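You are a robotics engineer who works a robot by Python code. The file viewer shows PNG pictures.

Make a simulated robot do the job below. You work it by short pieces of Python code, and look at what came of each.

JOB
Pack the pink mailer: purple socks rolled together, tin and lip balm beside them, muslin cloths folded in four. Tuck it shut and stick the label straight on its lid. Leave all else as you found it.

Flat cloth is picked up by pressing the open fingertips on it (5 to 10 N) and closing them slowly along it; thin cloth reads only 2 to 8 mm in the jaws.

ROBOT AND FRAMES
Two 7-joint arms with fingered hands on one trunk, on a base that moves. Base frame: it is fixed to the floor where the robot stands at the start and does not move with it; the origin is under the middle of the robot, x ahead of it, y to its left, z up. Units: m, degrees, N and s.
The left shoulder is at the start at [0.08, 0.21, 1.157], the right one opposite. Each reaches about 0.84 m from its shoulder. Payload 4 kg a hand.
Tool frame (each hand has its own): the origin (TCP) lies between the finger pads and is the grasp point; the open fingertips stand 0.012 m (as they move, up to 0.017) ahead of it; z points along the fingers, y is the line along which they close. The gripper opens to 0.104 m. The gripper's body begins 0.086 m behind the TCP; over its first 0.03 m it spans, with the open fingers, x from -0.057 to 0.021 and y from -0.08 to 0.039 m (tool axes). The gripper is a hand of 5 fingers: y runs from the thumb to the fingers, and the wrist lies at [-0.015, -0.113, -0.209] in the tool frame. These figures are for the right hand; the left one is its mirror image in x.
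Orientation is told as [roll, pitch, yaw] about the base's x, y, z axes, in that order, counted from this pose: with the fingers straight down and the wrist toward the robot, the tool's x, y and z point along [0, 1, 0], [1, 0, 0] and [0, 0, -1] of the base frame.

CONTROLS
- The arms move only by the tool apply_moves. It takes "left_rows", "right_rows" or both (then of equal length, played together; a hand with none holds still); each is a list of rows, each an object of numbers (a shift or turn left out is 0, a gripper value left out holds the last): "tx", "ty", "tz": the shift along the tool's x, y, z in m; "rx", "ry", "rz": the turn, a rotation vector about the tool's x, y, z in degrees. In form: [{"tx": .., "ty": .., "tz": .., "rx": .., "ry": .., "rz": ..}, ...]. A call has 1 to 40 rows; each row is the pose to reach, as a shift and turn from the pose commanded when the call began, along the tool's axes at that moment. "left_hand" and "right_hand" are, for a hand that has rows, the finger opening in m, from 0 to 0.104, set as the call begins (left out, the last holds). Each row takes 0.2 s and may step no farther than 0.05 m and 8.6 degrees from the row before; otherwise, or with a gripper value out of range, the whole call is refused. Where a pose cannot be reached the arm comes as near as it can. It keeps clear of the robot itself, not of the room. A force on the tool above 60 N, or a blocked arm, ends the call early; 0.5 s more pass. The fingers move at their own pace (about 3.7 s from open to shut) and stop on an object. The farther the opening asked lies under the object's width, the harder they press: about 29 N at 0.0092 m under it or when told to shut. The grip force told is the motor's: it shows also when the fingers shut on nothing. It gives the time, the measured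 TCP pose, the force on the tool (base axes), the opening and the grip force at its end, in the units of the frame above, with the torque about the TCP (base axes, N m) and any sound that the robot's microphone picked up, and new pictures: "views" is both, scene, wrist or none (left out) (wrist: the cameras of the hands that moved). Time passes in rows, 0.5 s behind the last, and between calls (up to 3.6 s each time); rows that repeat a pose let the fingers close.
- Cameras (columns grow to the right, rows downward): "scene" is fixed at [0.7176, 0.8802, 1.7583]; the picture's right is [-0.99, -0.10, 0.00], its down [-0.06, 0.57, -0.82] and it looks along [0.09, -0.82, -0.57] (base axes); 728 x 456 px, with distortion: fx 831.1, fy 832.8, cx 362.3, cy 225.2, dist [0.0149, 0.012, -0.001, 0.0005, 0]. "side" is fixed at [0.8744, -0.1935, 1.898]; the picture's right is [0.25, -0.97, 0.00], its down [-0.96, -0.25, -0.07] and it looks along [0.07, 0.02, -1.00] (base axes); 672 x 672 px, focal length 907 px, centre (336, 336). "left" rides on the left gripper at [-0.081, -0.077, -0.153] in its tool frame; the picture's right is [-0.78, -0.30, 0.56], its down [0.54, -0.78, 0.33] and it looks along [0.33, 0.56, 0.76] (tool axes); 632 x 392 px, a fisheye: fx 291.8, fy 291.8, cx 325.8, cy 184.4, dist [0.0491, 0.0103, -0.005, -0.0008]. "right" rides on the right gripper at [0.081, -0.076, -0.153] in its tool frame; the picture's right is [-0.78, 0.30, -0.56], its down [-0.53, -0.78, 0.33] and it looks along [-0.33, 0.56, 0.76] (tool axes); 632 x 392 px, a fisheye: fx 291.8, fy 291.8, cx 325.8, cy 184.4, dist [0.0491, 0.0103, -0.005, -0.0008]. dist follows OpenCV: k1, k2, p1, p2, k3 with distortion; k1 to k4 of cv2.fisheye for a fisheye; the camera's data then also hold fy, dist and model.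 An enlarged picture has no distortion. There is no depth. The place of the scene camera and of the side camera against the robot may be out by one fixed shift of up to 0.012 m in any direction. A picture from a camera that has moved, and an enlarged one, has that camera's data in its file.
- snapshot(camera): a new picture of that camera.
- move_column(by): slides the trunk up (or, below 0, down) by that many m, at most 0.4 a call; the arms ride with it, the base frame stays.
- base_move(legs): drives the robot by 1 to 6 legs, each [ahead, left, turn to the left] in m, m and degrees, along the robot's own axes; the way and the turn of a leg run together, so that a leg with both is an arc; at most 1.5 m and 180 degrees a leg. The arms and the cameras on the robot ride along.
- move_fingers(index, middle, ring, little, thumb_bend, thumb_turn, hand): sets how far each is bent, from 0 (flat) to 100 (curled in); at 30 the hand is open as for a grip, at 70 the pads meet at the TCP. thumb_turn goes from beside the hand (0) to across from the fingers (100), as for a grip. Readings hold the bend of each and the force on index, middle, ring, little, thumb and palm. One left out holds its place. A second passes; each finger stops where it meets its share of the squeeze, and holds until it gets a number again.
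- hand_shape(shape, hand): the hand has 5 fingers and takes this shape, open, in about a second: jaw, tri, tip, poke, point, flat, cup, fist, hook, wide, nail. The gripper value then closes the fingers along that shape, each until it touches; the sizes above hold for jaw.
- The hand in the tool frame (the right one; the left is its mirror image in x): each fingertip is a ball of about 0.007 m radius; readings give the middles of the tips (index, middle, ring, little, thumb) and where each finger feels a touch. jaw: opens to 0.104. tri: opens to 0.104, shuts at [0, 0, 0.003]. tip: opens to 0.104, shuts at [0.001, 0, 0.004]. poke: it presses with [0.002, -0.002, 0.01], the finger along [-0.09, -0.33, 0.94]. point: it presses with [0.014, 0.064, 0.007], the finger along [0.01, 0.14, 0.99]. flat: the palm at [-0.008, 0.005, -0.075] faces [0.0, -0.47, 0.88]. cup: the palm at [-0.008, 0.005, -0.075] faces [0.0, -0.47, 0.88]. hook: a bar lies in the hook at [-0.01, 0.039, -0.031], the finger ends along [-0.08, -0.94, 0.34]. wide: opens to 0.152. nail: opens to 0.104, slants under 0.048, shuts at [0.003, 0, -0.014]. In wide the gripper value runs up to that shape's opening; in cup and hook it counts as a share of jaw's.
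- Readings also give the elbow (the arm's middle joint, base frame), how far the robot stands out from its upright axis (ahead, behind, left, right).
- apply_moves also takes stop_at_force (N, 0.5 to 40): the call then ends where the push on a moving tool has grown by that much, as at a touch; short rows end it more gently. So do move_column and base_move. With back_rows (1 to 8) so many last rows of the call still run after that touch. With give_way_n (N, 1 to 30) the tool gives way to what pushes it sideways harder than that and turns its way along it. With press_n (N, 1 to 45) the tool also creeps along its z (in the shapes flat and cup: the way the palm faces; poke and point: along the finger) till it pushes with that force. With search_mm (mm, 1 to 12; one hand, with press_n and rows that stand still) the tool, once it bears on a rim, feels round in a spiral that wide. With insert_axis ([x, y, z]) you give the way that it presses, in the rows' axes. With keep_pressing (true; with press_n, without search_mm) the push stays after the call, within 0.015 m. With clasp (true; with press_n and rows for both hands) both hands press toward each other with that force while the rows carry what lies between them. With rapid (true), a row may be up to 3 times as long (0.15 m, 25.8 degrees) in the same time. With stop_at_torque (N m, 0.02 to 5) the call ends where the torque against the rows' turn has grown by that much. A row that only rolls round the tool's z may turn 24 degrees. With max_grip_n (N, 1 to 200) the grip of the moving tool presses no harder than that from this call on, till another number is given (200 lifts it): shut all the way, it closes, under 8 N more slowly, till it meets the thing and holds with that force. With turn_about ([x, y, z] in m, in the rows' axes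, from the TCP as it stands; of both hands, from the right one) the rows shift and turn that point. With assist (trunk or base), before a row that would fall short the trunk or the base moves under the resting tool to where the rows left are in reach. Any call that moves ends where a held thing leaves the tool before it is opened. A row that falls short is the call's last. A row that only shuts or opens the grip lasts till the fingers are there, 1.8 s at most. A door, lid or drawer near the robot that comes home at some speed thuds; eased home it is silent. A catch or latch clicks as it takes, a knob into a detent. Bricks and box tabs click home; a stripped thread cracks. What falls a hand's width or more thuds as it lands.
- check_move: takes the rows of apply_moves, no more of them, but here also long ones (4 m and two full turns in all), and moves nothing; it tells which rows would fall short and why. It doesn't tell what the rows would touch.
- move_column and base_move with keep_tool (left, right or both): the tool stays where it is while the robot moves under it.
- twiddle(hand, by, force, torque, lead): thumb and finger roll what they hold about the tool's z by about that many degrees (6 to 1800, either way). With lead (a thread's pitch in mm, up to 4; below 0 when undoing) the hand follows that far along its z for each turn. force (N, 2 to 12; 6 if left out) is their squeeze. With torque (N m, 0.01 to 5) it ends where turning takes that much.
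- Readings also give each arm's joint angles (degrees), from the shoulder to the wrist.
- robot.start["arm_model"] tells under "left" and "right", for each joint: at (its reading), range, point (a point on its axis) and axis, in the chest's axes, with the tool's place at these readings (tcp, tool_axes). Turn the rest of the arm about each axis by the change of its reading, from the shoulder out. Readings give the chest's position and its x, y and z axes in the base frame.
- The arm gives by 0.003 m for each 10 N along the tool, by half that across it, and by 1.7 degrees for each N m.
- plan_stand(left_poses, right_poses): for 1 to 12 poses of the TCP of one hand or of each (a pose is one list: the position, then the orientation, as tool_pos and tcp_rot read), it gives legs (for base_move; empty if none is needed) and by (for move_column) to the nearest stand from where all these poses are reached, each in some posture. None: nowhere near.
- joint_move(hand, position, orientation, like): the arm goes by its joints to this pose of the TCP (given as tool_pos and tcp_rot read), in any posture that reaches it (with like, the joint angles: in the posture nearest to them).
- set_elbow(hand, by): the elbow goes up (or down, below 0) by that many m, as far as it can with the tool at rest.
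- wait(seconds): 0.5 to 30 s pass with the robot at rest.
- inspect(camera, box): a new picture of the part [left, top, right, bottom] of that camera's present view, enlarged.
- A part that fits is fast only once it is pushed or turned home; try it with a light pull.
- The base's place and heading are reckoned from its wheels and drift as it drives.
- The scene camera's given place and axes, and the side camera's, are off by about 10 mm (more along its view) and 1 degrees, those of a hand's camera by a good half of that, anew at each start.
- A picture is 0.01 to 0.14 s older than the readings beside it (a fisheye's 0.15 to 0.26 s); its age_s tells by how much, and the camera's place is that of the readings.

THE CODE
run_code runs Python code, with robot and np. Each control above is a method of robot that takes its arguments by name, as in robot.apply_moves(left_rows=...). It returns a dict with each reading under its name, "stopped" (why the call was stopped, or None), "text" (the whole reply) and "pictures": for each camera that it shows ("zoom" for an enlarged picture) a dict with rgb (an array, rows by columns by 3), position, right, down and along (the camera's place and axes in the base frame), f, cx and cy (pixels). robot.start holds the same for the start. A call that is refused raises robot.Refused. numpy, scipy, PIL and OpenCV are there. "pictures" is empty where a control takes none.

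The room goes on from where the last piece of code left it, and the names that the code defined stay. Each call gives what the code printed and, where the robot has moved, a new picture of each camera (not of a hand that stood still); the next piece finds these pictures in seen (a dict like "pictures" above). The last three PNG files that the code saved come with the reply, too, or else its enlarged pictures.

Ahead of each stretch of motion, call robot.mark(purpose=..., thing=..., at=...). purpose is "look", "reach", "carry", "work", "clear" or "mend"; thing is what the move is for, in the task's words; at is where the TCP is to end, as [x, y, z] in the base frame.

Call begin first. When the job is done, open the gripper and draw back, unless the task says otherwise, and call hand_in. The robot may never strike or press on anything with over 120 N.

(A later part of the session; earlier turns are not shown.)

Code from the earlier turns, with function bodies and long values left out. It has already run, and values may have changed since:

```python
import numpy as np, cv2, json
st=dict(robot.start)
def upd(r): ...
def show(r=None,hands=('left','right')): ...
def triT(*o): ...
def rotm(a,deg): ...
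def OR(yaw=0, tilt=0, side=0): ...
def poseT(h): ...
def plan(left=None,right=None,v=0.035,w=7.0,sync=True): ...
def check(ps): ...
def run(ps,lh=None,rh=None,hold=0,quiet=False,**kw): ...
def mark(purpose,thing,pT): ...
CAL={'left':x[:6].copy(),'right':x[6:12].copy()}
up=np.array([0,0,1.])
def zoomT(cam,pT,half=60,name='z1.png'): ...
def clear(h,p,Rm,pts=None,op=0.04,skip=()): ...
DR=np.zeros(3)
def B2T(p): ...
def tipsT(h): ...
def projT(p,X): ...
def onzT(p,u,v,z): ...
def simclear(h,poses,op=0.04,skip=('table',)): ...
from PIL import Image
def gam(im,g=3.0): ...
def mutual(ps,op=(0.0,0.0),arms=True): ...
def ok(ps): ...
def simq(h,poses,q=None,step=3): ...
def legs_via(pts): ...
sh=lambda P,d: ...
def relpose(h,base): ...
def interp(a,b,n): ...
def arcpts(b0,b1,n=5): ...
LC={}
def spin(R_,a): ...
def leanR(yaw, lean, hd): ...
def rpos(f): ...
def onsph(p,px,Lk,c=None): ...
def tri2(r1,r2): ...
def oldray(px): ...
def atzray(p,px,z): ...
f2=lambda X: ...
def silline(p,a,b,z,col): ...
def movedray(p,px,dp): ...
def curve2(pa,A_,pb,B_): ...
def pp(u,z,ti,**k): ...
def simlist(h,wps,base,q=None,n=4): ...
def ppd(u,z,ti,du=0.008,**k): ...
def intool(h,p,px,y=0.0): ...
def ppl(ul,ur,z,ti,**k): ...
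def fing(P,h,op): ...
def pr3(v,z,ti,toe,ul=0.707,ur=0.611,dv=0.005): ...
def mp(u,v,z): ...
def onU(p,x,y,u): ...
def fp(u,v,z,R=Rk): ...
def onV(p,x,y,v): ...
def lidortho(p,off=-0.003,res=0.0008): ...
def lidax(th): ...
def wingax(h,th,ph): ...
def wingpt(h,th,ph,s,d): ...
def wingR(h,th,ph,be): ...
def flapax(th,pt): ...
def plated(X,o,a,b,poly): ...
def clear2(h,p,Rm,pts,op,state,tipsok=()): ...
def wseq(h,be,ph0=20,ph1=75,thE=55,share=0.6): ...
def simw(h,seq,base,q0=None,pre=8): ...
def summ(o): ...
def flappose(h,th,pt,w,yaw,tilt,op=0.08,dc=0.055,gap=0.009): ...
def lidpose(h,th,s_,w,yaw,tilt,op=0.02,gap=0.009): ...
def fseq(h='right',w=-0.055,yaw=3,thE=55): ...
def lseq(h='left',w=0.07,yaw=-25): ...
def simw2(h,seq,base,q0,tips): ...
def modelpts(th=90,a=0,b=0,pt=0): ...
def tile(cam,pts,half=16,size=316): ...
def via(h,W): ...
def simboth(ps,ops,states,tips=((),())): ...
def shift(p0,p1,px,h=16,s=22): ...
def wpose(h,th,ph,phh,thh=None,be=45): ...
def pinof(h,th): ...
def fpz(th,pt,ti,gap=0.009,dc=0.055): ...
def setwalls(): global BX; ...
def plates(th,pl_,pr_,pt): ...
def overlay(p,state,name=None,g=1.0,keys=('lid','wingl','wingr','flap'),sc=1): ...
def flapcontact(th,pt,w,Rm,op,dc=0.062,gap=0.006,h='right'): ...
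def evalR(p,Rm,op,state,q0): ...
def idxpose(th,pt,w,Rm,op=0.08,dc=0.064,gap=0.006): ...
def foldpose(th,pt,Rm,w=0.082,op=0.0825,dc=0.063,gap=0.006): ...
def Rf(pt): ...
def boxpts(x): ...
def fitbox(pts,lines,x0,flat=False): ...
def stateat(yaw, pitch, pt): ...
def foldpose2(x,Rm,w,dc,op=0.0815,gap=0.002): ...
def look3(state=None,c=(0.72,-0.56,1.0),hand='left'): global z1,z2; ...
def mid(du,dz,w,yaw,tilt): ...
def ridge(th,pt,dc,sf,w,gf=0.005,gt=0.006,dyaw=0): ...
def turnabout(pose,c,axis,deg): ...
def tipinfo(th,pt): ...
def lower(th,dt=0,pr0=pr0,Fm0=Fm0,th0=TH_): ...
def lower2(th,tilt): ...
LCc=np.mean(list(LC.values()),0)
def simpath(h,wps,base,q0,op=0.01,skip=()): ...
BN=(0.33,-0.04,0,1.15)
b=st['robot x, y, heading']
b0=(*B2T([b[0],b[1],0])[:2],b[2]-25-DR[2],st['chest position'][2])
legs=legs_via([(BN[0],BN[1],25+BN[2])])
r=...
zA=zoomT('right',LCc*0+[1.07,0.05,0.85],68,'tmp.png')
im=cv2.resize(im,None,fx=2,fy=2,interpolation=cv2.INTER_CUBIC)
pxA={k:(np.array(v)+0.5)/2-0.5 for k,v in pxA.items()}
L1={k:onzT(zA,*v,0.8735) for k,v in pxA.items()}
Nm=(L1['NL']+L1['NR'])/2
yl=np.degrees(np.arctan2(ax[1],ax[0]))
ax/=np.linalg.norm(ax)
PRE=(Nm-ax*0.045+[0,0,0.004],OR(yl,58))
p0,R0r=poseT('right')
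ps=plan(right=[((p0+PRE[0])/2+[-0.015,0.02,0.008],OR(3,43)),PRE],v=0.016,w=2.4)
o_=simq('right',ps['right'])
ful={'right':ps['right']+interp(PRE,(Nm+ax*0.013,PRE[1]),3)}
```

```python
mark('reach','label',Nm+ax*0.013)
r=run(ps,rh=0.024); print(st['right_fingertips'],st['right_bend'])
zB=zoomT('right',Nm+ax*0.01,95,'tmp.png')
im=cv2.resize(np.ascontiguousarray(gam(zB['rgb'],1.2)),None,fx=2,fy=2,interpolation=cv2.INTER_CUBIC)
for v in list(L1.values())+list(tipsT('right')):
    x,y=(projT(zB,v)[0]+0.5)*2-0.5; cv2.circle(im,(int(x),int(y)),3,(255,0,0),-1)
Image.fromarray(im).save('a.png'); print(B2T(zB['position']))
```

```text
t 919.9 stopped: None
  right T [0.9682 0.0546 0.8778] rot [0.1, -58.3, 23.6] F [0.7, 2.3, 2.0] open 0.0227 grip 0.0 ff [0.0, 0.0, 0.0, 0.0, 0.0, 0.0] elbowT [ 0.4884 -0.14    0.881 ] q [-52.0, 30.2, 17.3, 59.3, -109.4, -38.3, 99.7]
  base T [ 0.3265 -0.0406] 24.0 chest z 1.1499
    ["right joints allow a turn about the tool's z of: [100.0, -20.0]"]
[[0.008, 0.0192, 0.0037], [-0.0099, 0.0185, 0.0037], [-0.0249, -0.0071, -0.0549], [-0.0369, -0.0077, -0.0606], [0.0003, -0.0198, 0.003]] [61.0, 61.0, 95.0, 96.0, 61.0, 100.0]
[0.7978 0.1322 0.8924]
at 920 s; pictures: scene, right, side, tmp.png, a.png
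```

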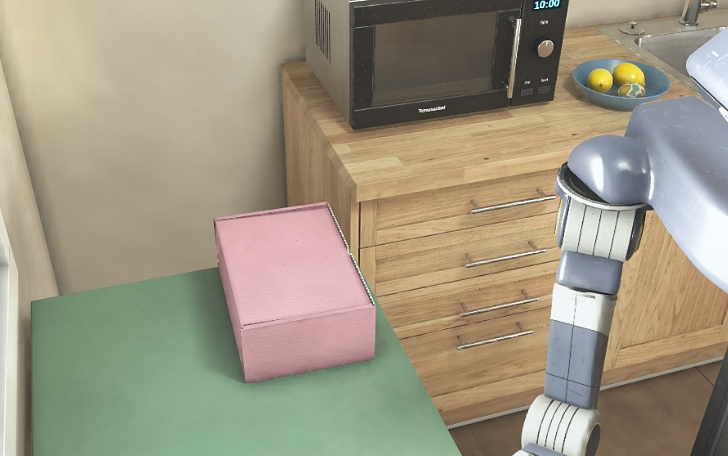

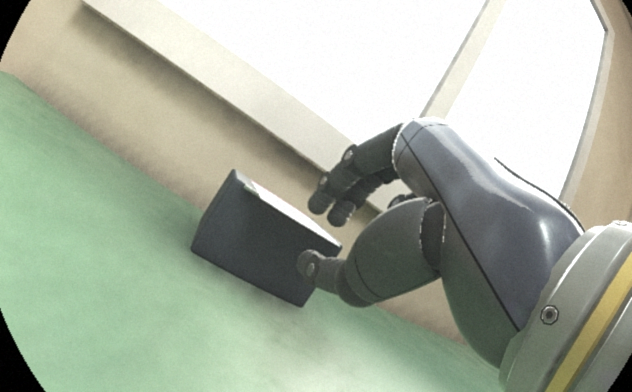

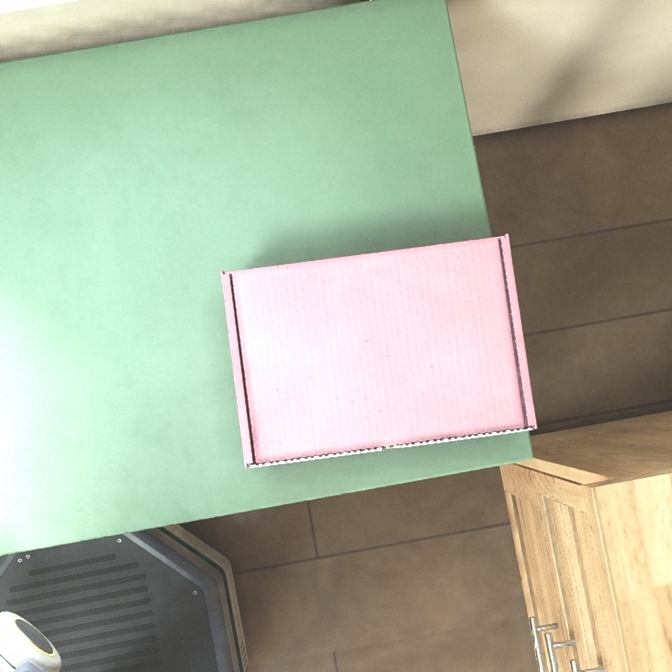

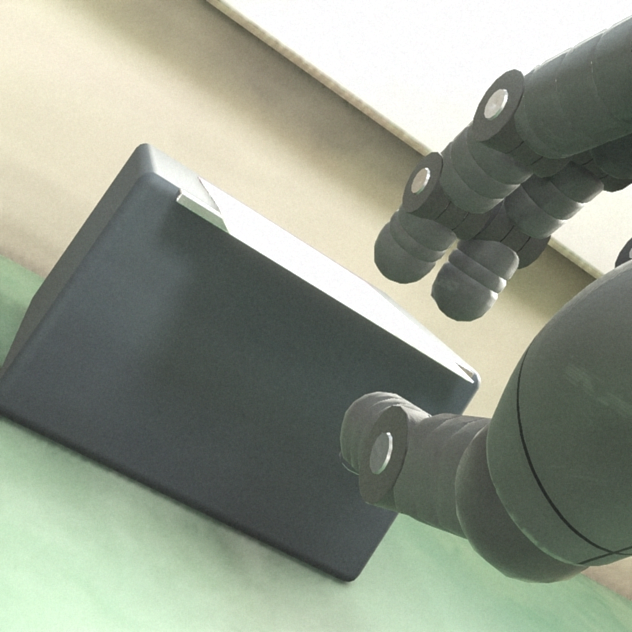

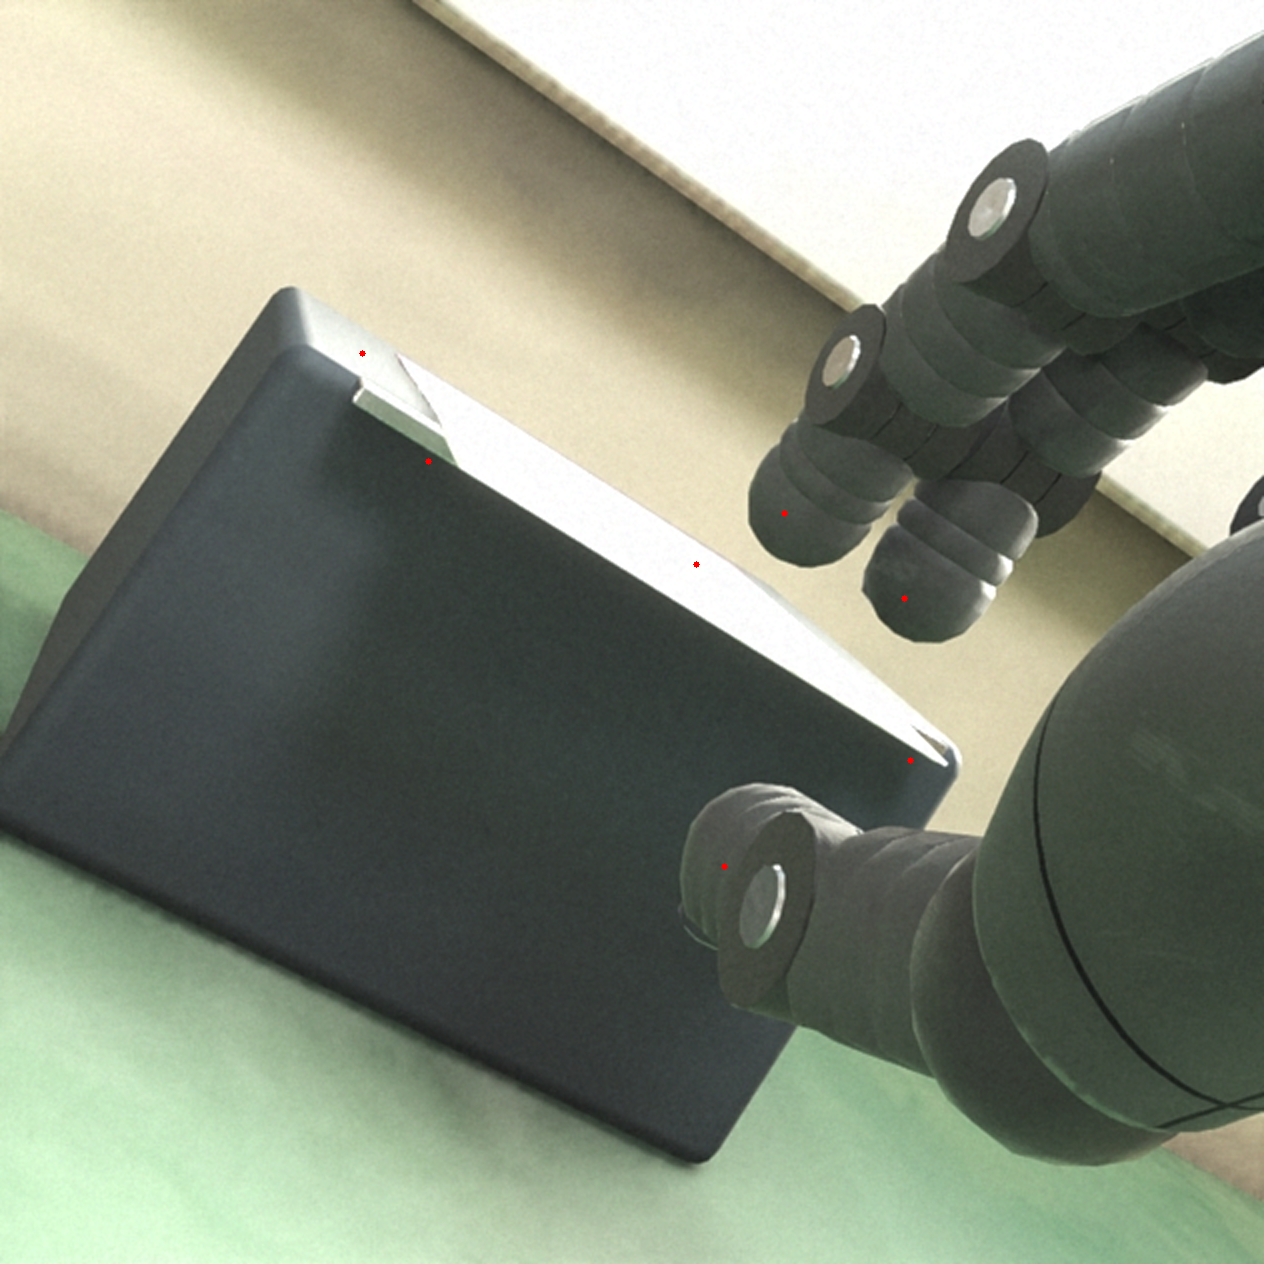

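```python
pxB=dict(NL=(459,466),NR=(946,767),FL=(397,354)); pxB={k:(np.array(v)+0.5)/2-0.5 for k,v in pxB.items()}
barA=(np.array((958,823))+0.5)/2-0.5; 
def shifted(z,dx,dy):
    q=dict(z); q['cx']=z['cx']+dx*z['f']; q['cy']=z['cy']+dy*z['f']; return q
print(zA['f'],zB['f'],CAL['right'])
for nm,(dx,dy) in dict(none=(0,0),tips=(9.5/zB['f'],-4.5/zB['f'])).items():
    a_,b_=shifted(zA,dx,dy),shifted(zB,dx,dy); R_={}
    for k in pxB: R_[k],e=triT((a_,*pxA[k]),(b_,*pxB[k])); print(nm,k,R_[k].round(4),np.round(e,4))
    X,e=triT((a_,*((np.array((401,399))+0.5)/2-0.5)),(b_,*((np.array((357,393))+0.5)/2-0.5))); print('   barL',X.round(4),np.round(e,4))
    X,e=triT((a_,*((np.array((806,1160))+0.5)/2-0.5)),(b_,*((np.array((703,1164))+0.5)/2-0.5))); print('   baseNR',X.round(4),np.round(e,4))
    print('   width',np.linalg.norm(R_['NL']-R_['NR']),'len',np.linalg.norm(R_['NL']-R_['FL']))
print(tipsT('right').round(4))
```

```text
1055.6 875.9 [ 0.3358  0.6565 -0.613   3.3465  2.6664  2.2528]
none NL [1.0076 0.0908 0.8756] [0.0002 0.0002]
none NR [1.0064 0.014  0.8761] [0.0004 0.0004]
none FL [1.1216 0.0889 0.8774] [0. 0.]
   barL [1.0335 0.1021 0.8746] [0.0002 0.0002]
   baseNR [ 1.0413 -0.0078  0.8024] [0.0001 0.0001]
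   width 0.07674835820669483 len 0.11398337235772608
tips NL [1.006  0.0921 0.8733] [0.0002 0.0002]
tips NR [1.0056 0.0158 0.8734] [0.0001 0.0001]
tips FL [1.1193 0.0908 0.874 ] [0.0004 0.0004]
   barL [1.0315 0.1035 0.8721] [0.0002 0.0002]
   baseNR [ 1.0401 -0.0056  0.7996] [0.0007 0.0007]
   width 0.07627070119448812 len 0.11335643615057402
[[0.9815 0.0625 0.8922]
 [0.9811 0.0446 0.8916]
 [0.9177 0.03   0.9006]
 [0.9124 0.018  0.9031]
 [0.9604 0.055  0.8594]]
at 920 s; pictures: none, as the robot has not moved
```

```python
DXY=(9.5/zB['f'],-4.5/zB['f'])
Nm=np.array([1.0058,0.054,0.8734]); yl=-0.5; ax=rotm(up,yl)@np.array([1.,0,0])
GR=(Nm+ax*0.0135+[0,0.0003,0.0023],OR(yl,58))
ps=plan(right=[GR],v=0.014,w=5); print(len(ps['right']))
if ok(ps):
    mark('reach','label',GR[0])
    r=run(ps)
    def labelview(c=None,half=95,name='a.png',g=1.3,extra=()):
        z=shifted(zoomT('right',poseT('right')[0] if c is None else c,half,'tmp.png'),*DXY)
        im=cv2.resize(np.ascontiguousarray(gam(z['rgb'],g)),None,fx=2,fy=2,interpolation=cv2.INTER_CUBIC)
        for v in list(extra):
            x,y=(projT(z,v)[0]+0.5)*2-0.5; cv2.circle(im,(int(x),int(y)),3,(255,0,0),-1)
        Image.fromarray(im).save(name); return z
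    zC=labelview(extra=[R_['NL'],R_['NR'],R_['FL']]+list(tipsT('right')))
```

```text
5
t 921.2 stopped: None
  right T [1.0192 0.0543 0.8748] rot [0.2, -57.6, 23.5] F [2.0, 1.5, 2.0] open 0.0227 grip 0.2 ff [0.1, 0.0, 0.0, 0.1, 0.1, 0.1] elbowT [ 0.5284 -0.1239  0.904 ] q [-44.9, 38.5, 15.8, 46.5, -116.6, -35.5, 107.3]
  base T [ 0.3266 -0.0407] 24.0 chest z 1.1503
    ["right joints allow a turn about the tool's z of: [60.0, -30.0]"]
at 921 s; pictures: scene, right, side, tmp.png, a.png
```

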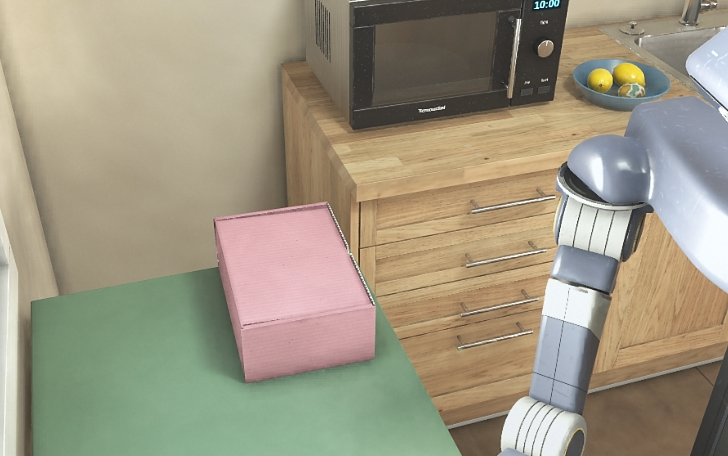

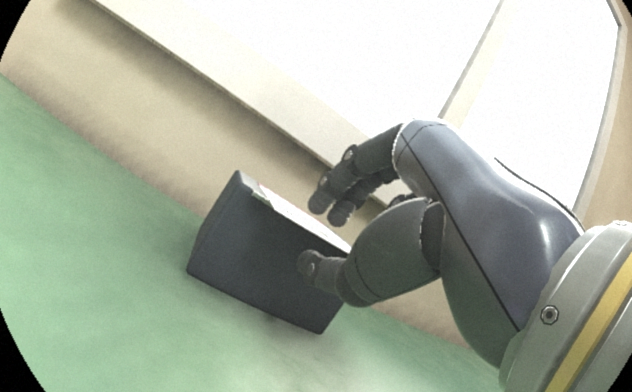

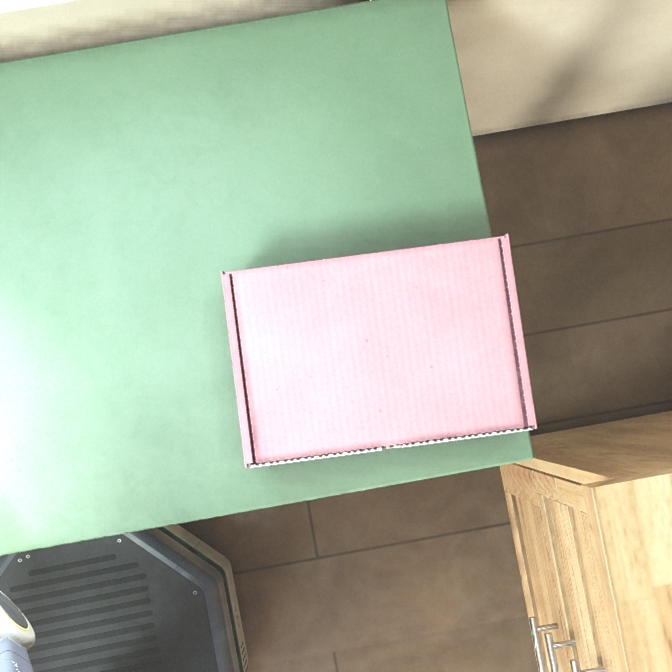

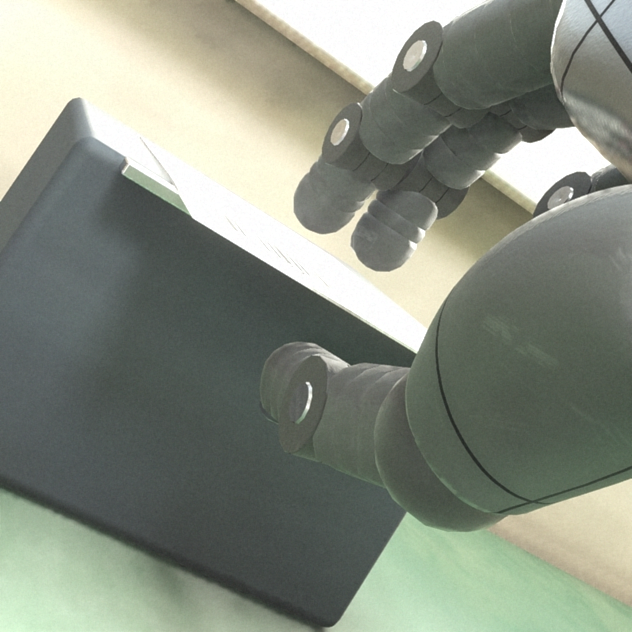

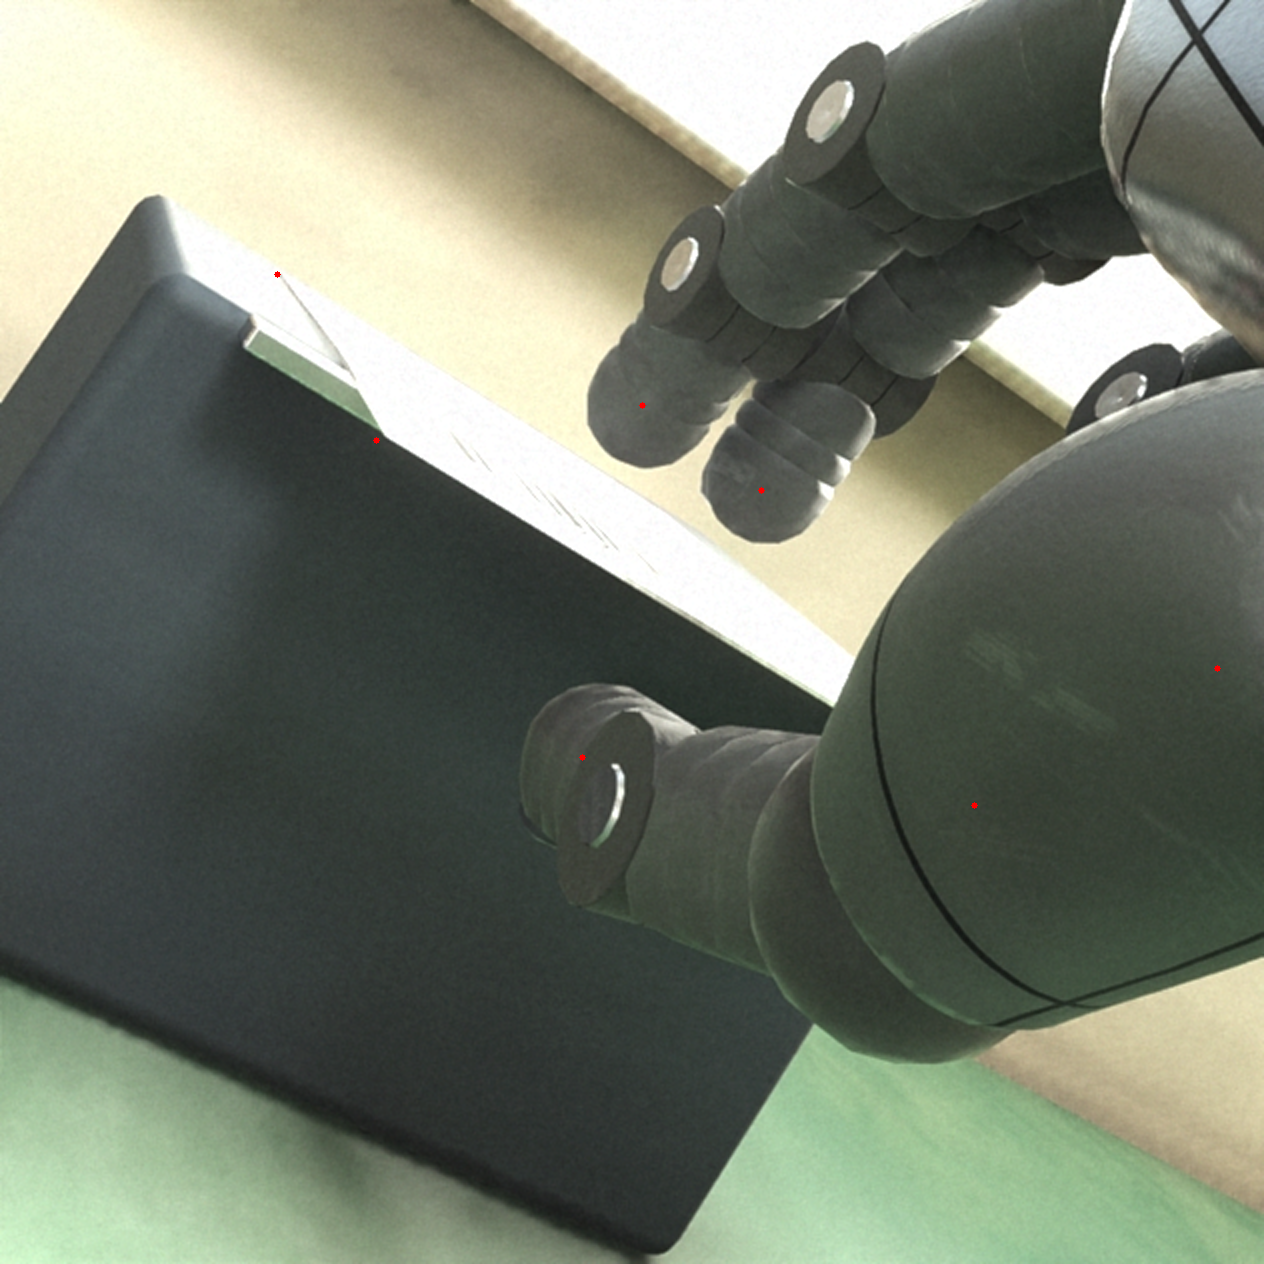

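```python
mark('reach','label',GR[0])
r=run({'right':[GR]*3},rh=0.0,hold=3,max_grip_n=10); print(st['right_fingertips'],st['right_bend'],st['right_touch'])
zC=labelview(half=120,extra=[R_['NL'],R_['NR'],R_['FL']]+list(tipsT('right')))
```

```text
t 922.8 stopped: None
  right T [1.019  0.0539 0.8797] rot [0.1, -58.5, 23.0] F [2.8, 2.0, 7.6] open 0.0 grip 10.1 ff [5.6, 8.9, 0.1, 0.0, 8.4, 0.0] elbowT [ 0.5288 -0.123   0.905 ] q [-44.9, 38.8, 15.3, 46.1, -117.3, -36.8, 108.0]
  base T [ 0.3266 -0.0407] 24.0 chest z 1.1503
   off target right 0.004 0.7
    ["right joints allow a turn about the tool's z of: [50.0, -30.0]"]
[[0.009, 0.0052, 0.0056], [-0.0076, 0.006, 0.0038], [-0.0248, -0.0072, -0.0591], [-0.0356, -0.0066, -0.0646], [0.0007, -0.0077, 0.0018]] [69.0, 70.0, 98.0, 99.0, 69.0, 100.0] [[0.0086, 0.0004, 0.0055], [-0.0054, 0.0022, 0.0097], None, None, [0.001, -0.0042, -0.0023]]
at 923 s; pictures: scene, right, side, tmp.png, a.png
```

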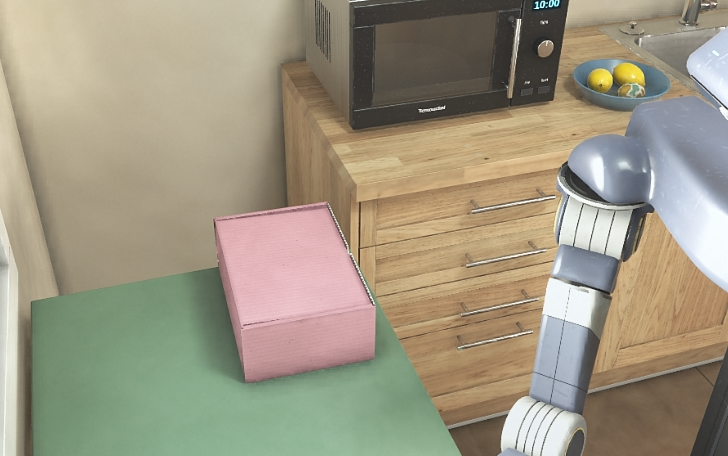

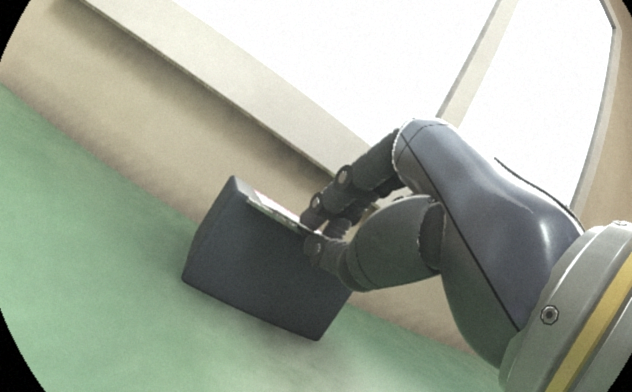

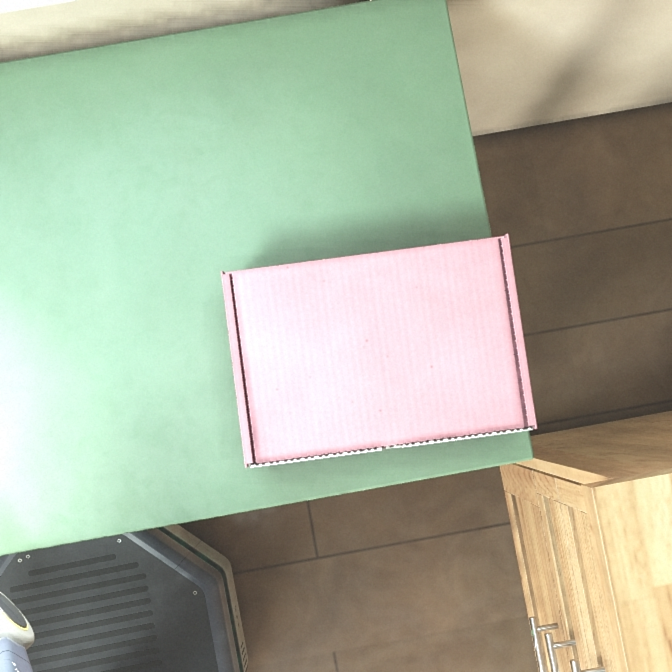

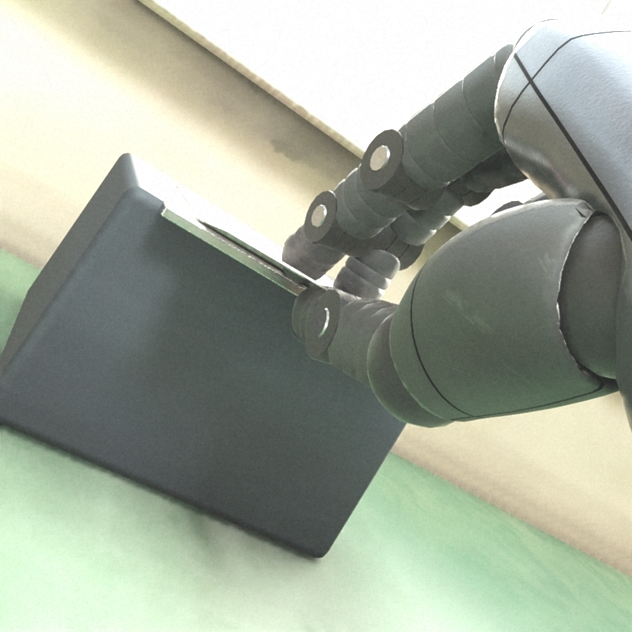

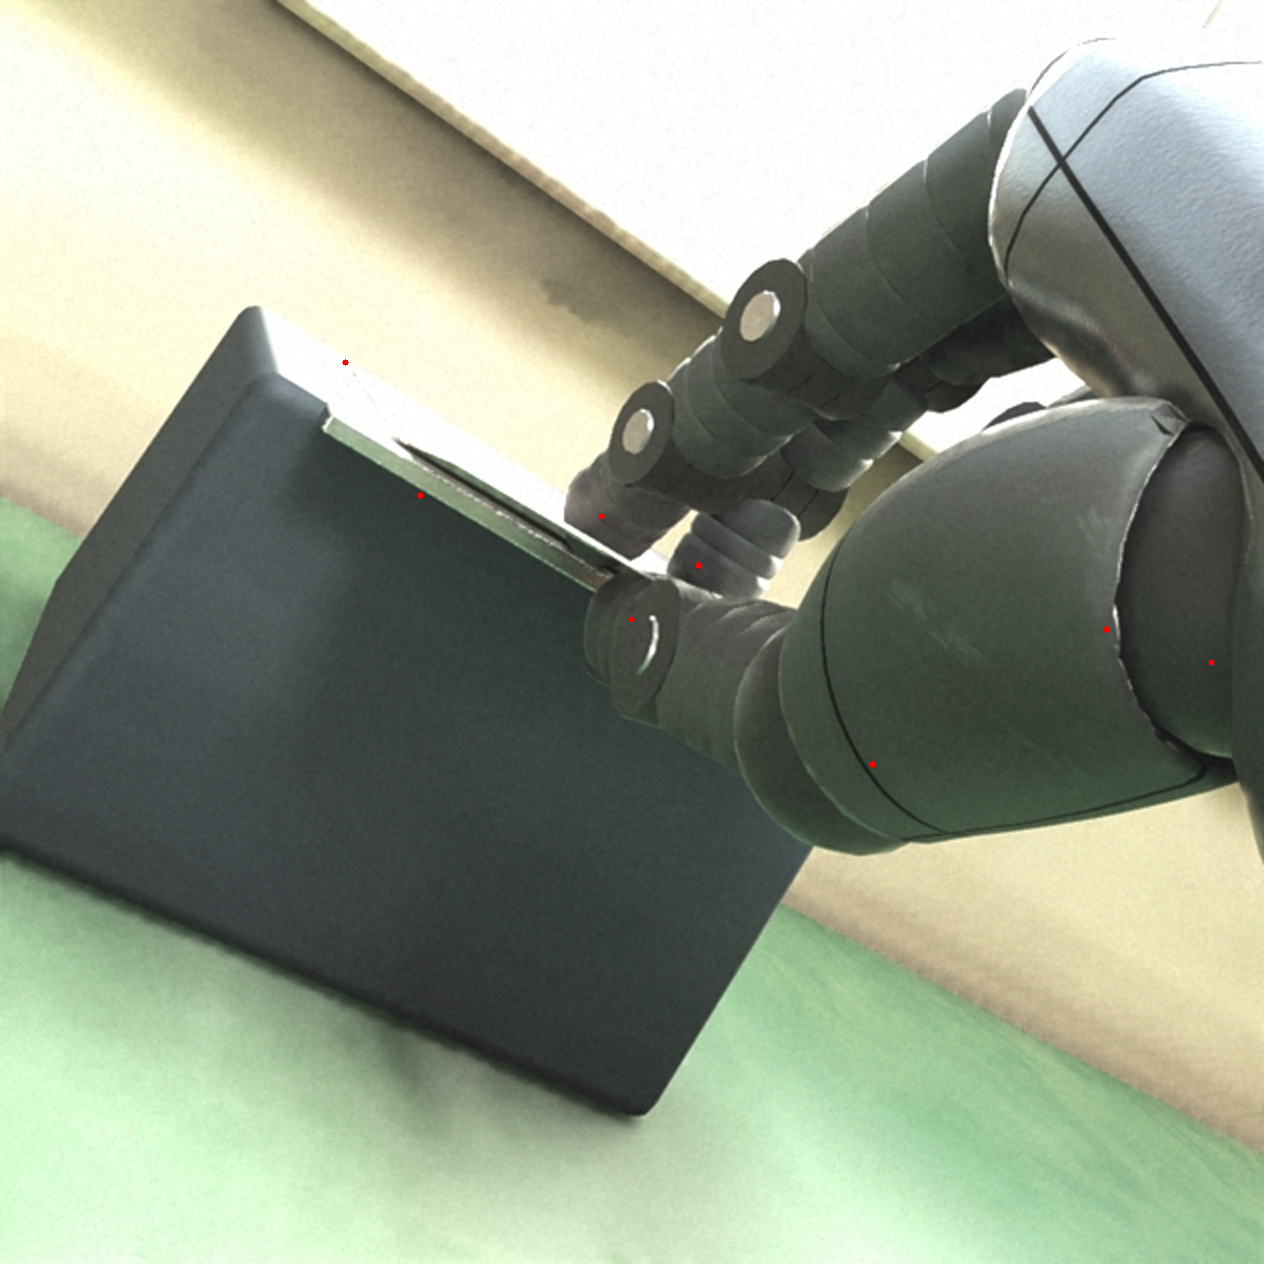

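```python
p0,R0r=poseT('right')
W=[(p0+ax*0.001+[0,0,0.008],GR[1]),(p0+ax*0.012+[0,0,0.04],OR(yl,56))]
ps=plan(right=W,v=0.008,w=5); print(len(ps['right']))
if ok(ps):
    mark('work','label',W[-1][0])
    r=run(ps,stop_at_force=12); print(st['right_fingertips'],st['right_touch'])
    zC=labelview(half=120,g=1.6,extra=[R_['NL'],R_['NR'],R_['FL']]+list(tipsT('right')))
```

```text
7
t 924.9 stopped: None
  right T [1.0312 0.0543 0.9157] rot [-0.7, -55.9, 24.1] F [0.0, 2.3, 1.7] open 0.0 grip 10.2 ff [4.4, 3.9, 0.1, 0.0, 8.6, 0.1] elbowT [ 0.5326 -0.1072  0.915 ] q [-47.0, 41.9, 21.6, 51.3, -108.0, -31.0, 92.3]
  base T [ 0.3266 -0.0407] 24.0 chest z 1.1503
   off target right 0.004 0.4
    ["right joints allow a turn about the tool's z of: [60.0, -20.0]"]
[[0.0082, 0.0042, 0.0037], [-0.0089, 0.0037, 0.0031], [-0.0256, -0.0035, -0.0662], [-0.037, -0.0059, -0.0705], [0.0, -0.0068, 0.0022]] [[0.0092, -0.0007, 0.0025], [-0.0092, -0.002, 0.0027], None, None, [-0.0003, -0.0018, 0.0032]]
at 925 s; pictures: scene, right, side, tmp.png, a.png
```

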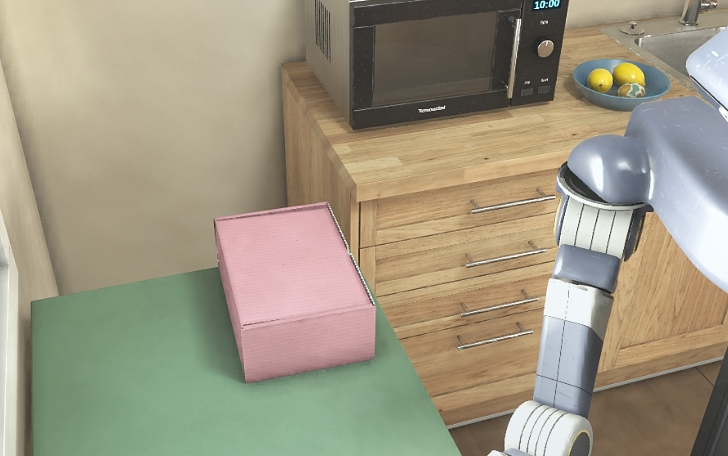

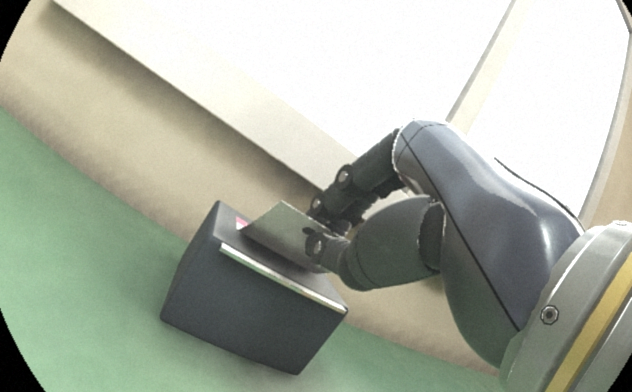

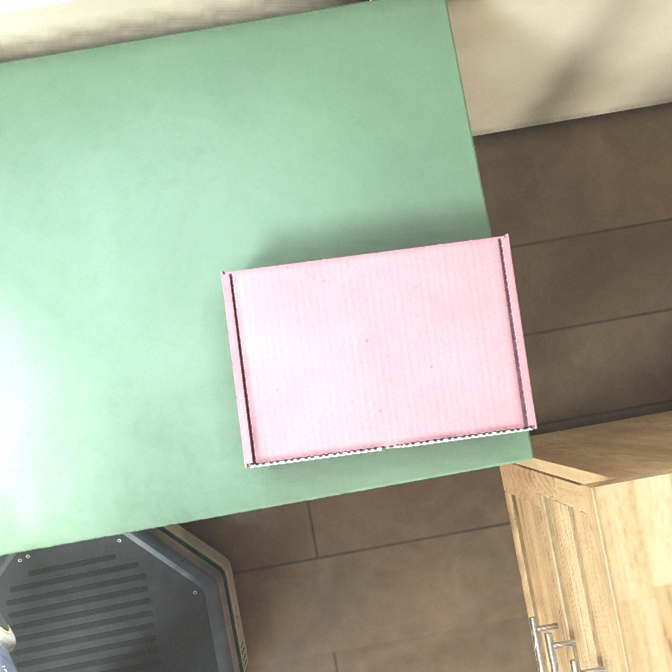

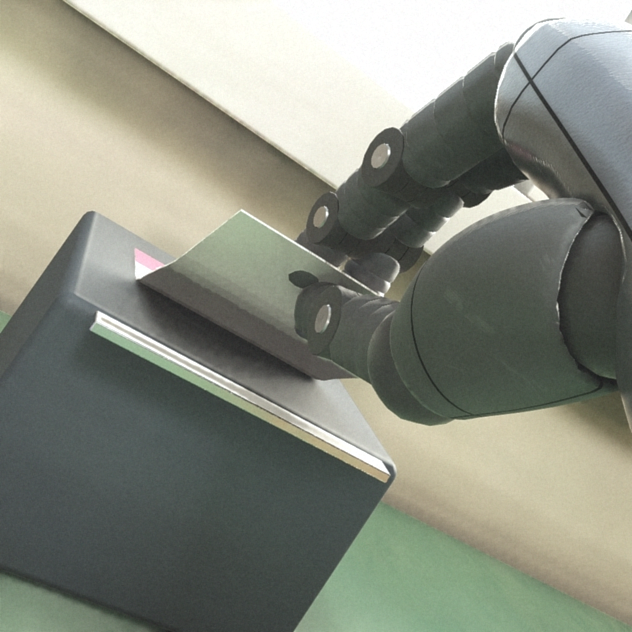

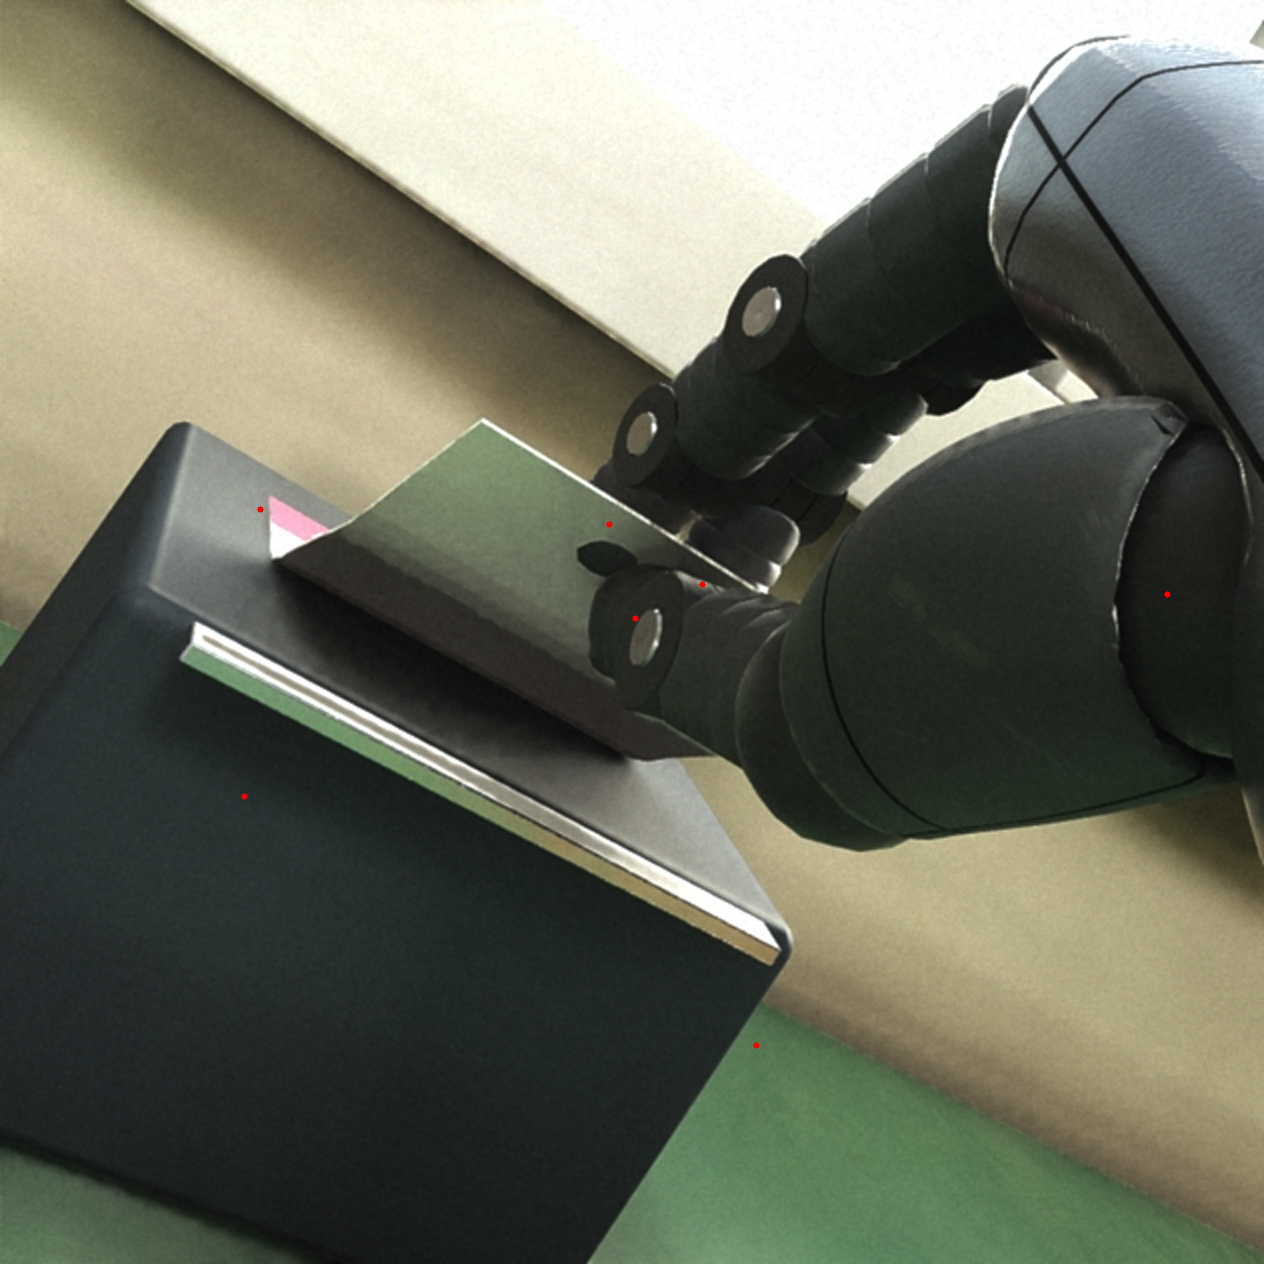

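```python
p0,R0r=poseT('right')
W=[(p0+ax*0.010+[0,0,0.025],OR(yl,55)),(p0+ax*0.012+[0,0,0.05],OR(yl,54)),(p0+ax*0.0+[0,-0.005,0.08],OR(yl,52))]
ps=plan(right=W,v=0.01,w=5); print(len(ps['right']),simq('right',ps['right']))
if ok(ps):
    mark('work','label',W[-1][0])
    r=run(ps,stop_at_force=12); print(st['right_fingertips'],st['right_touch'])
    zC=labelview(c=poseT('right')[0]+[0.03,0,-0.045],half=135,g=1.2,extra=[R_['NL'],R_['NR'],R_['FL'],[1.0315,0.1035,0.8721],[1.0401,-0.0056,0.7996]]+list(tipsT('right')))
```

```text
10 [[-47, 43, 22, 51, -108, -30, 92], [-48, 46, 26, 53, -102, -28, 82], [-51, 48, 32, 57, -94, -27, 69], [-54, 50, 36, 62, -85, -27, 55], [-54, 50, 36, 62, -85, -27, 55]]
t 928.7 stopped: None
  right T [1.0319 0.0496 0.9957] rot [0.6, -52.0, 23.2] F [2.5, 2.1, 0.9] open 0.0 grip 10.1 ff [4.2, 4.8, 0.0, 0.0, 9.5, 0.0] elbowT [ 0.5247 -0.061   0.945 ] q [-55.3, 50.1, 37.6, 62.7, -85.6, -26.4, 54.5]
  base T [ 0.3266 -0.0407] 24.0 chest z 1.1496
    ["right joints allow a turn about the tool's z of: [80.0, 0.0]"]
[[0.0077, 0.0026, 0.004], [-0.0086, 0.0028, 0.0021], [-0.0256, -0.0035, -0.0662], [-0.037, -0.0059, -0.0705], [0.0, -0.0068, 0.0022]] [[0.0089, -0.0014, 0.003], [-0.01, -0.0019, 0.0018], None, None, [0.0002, -0.0022, 0.0023]]
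at 929 s; pictures: scene, right, side, tmp.png, a.png
```

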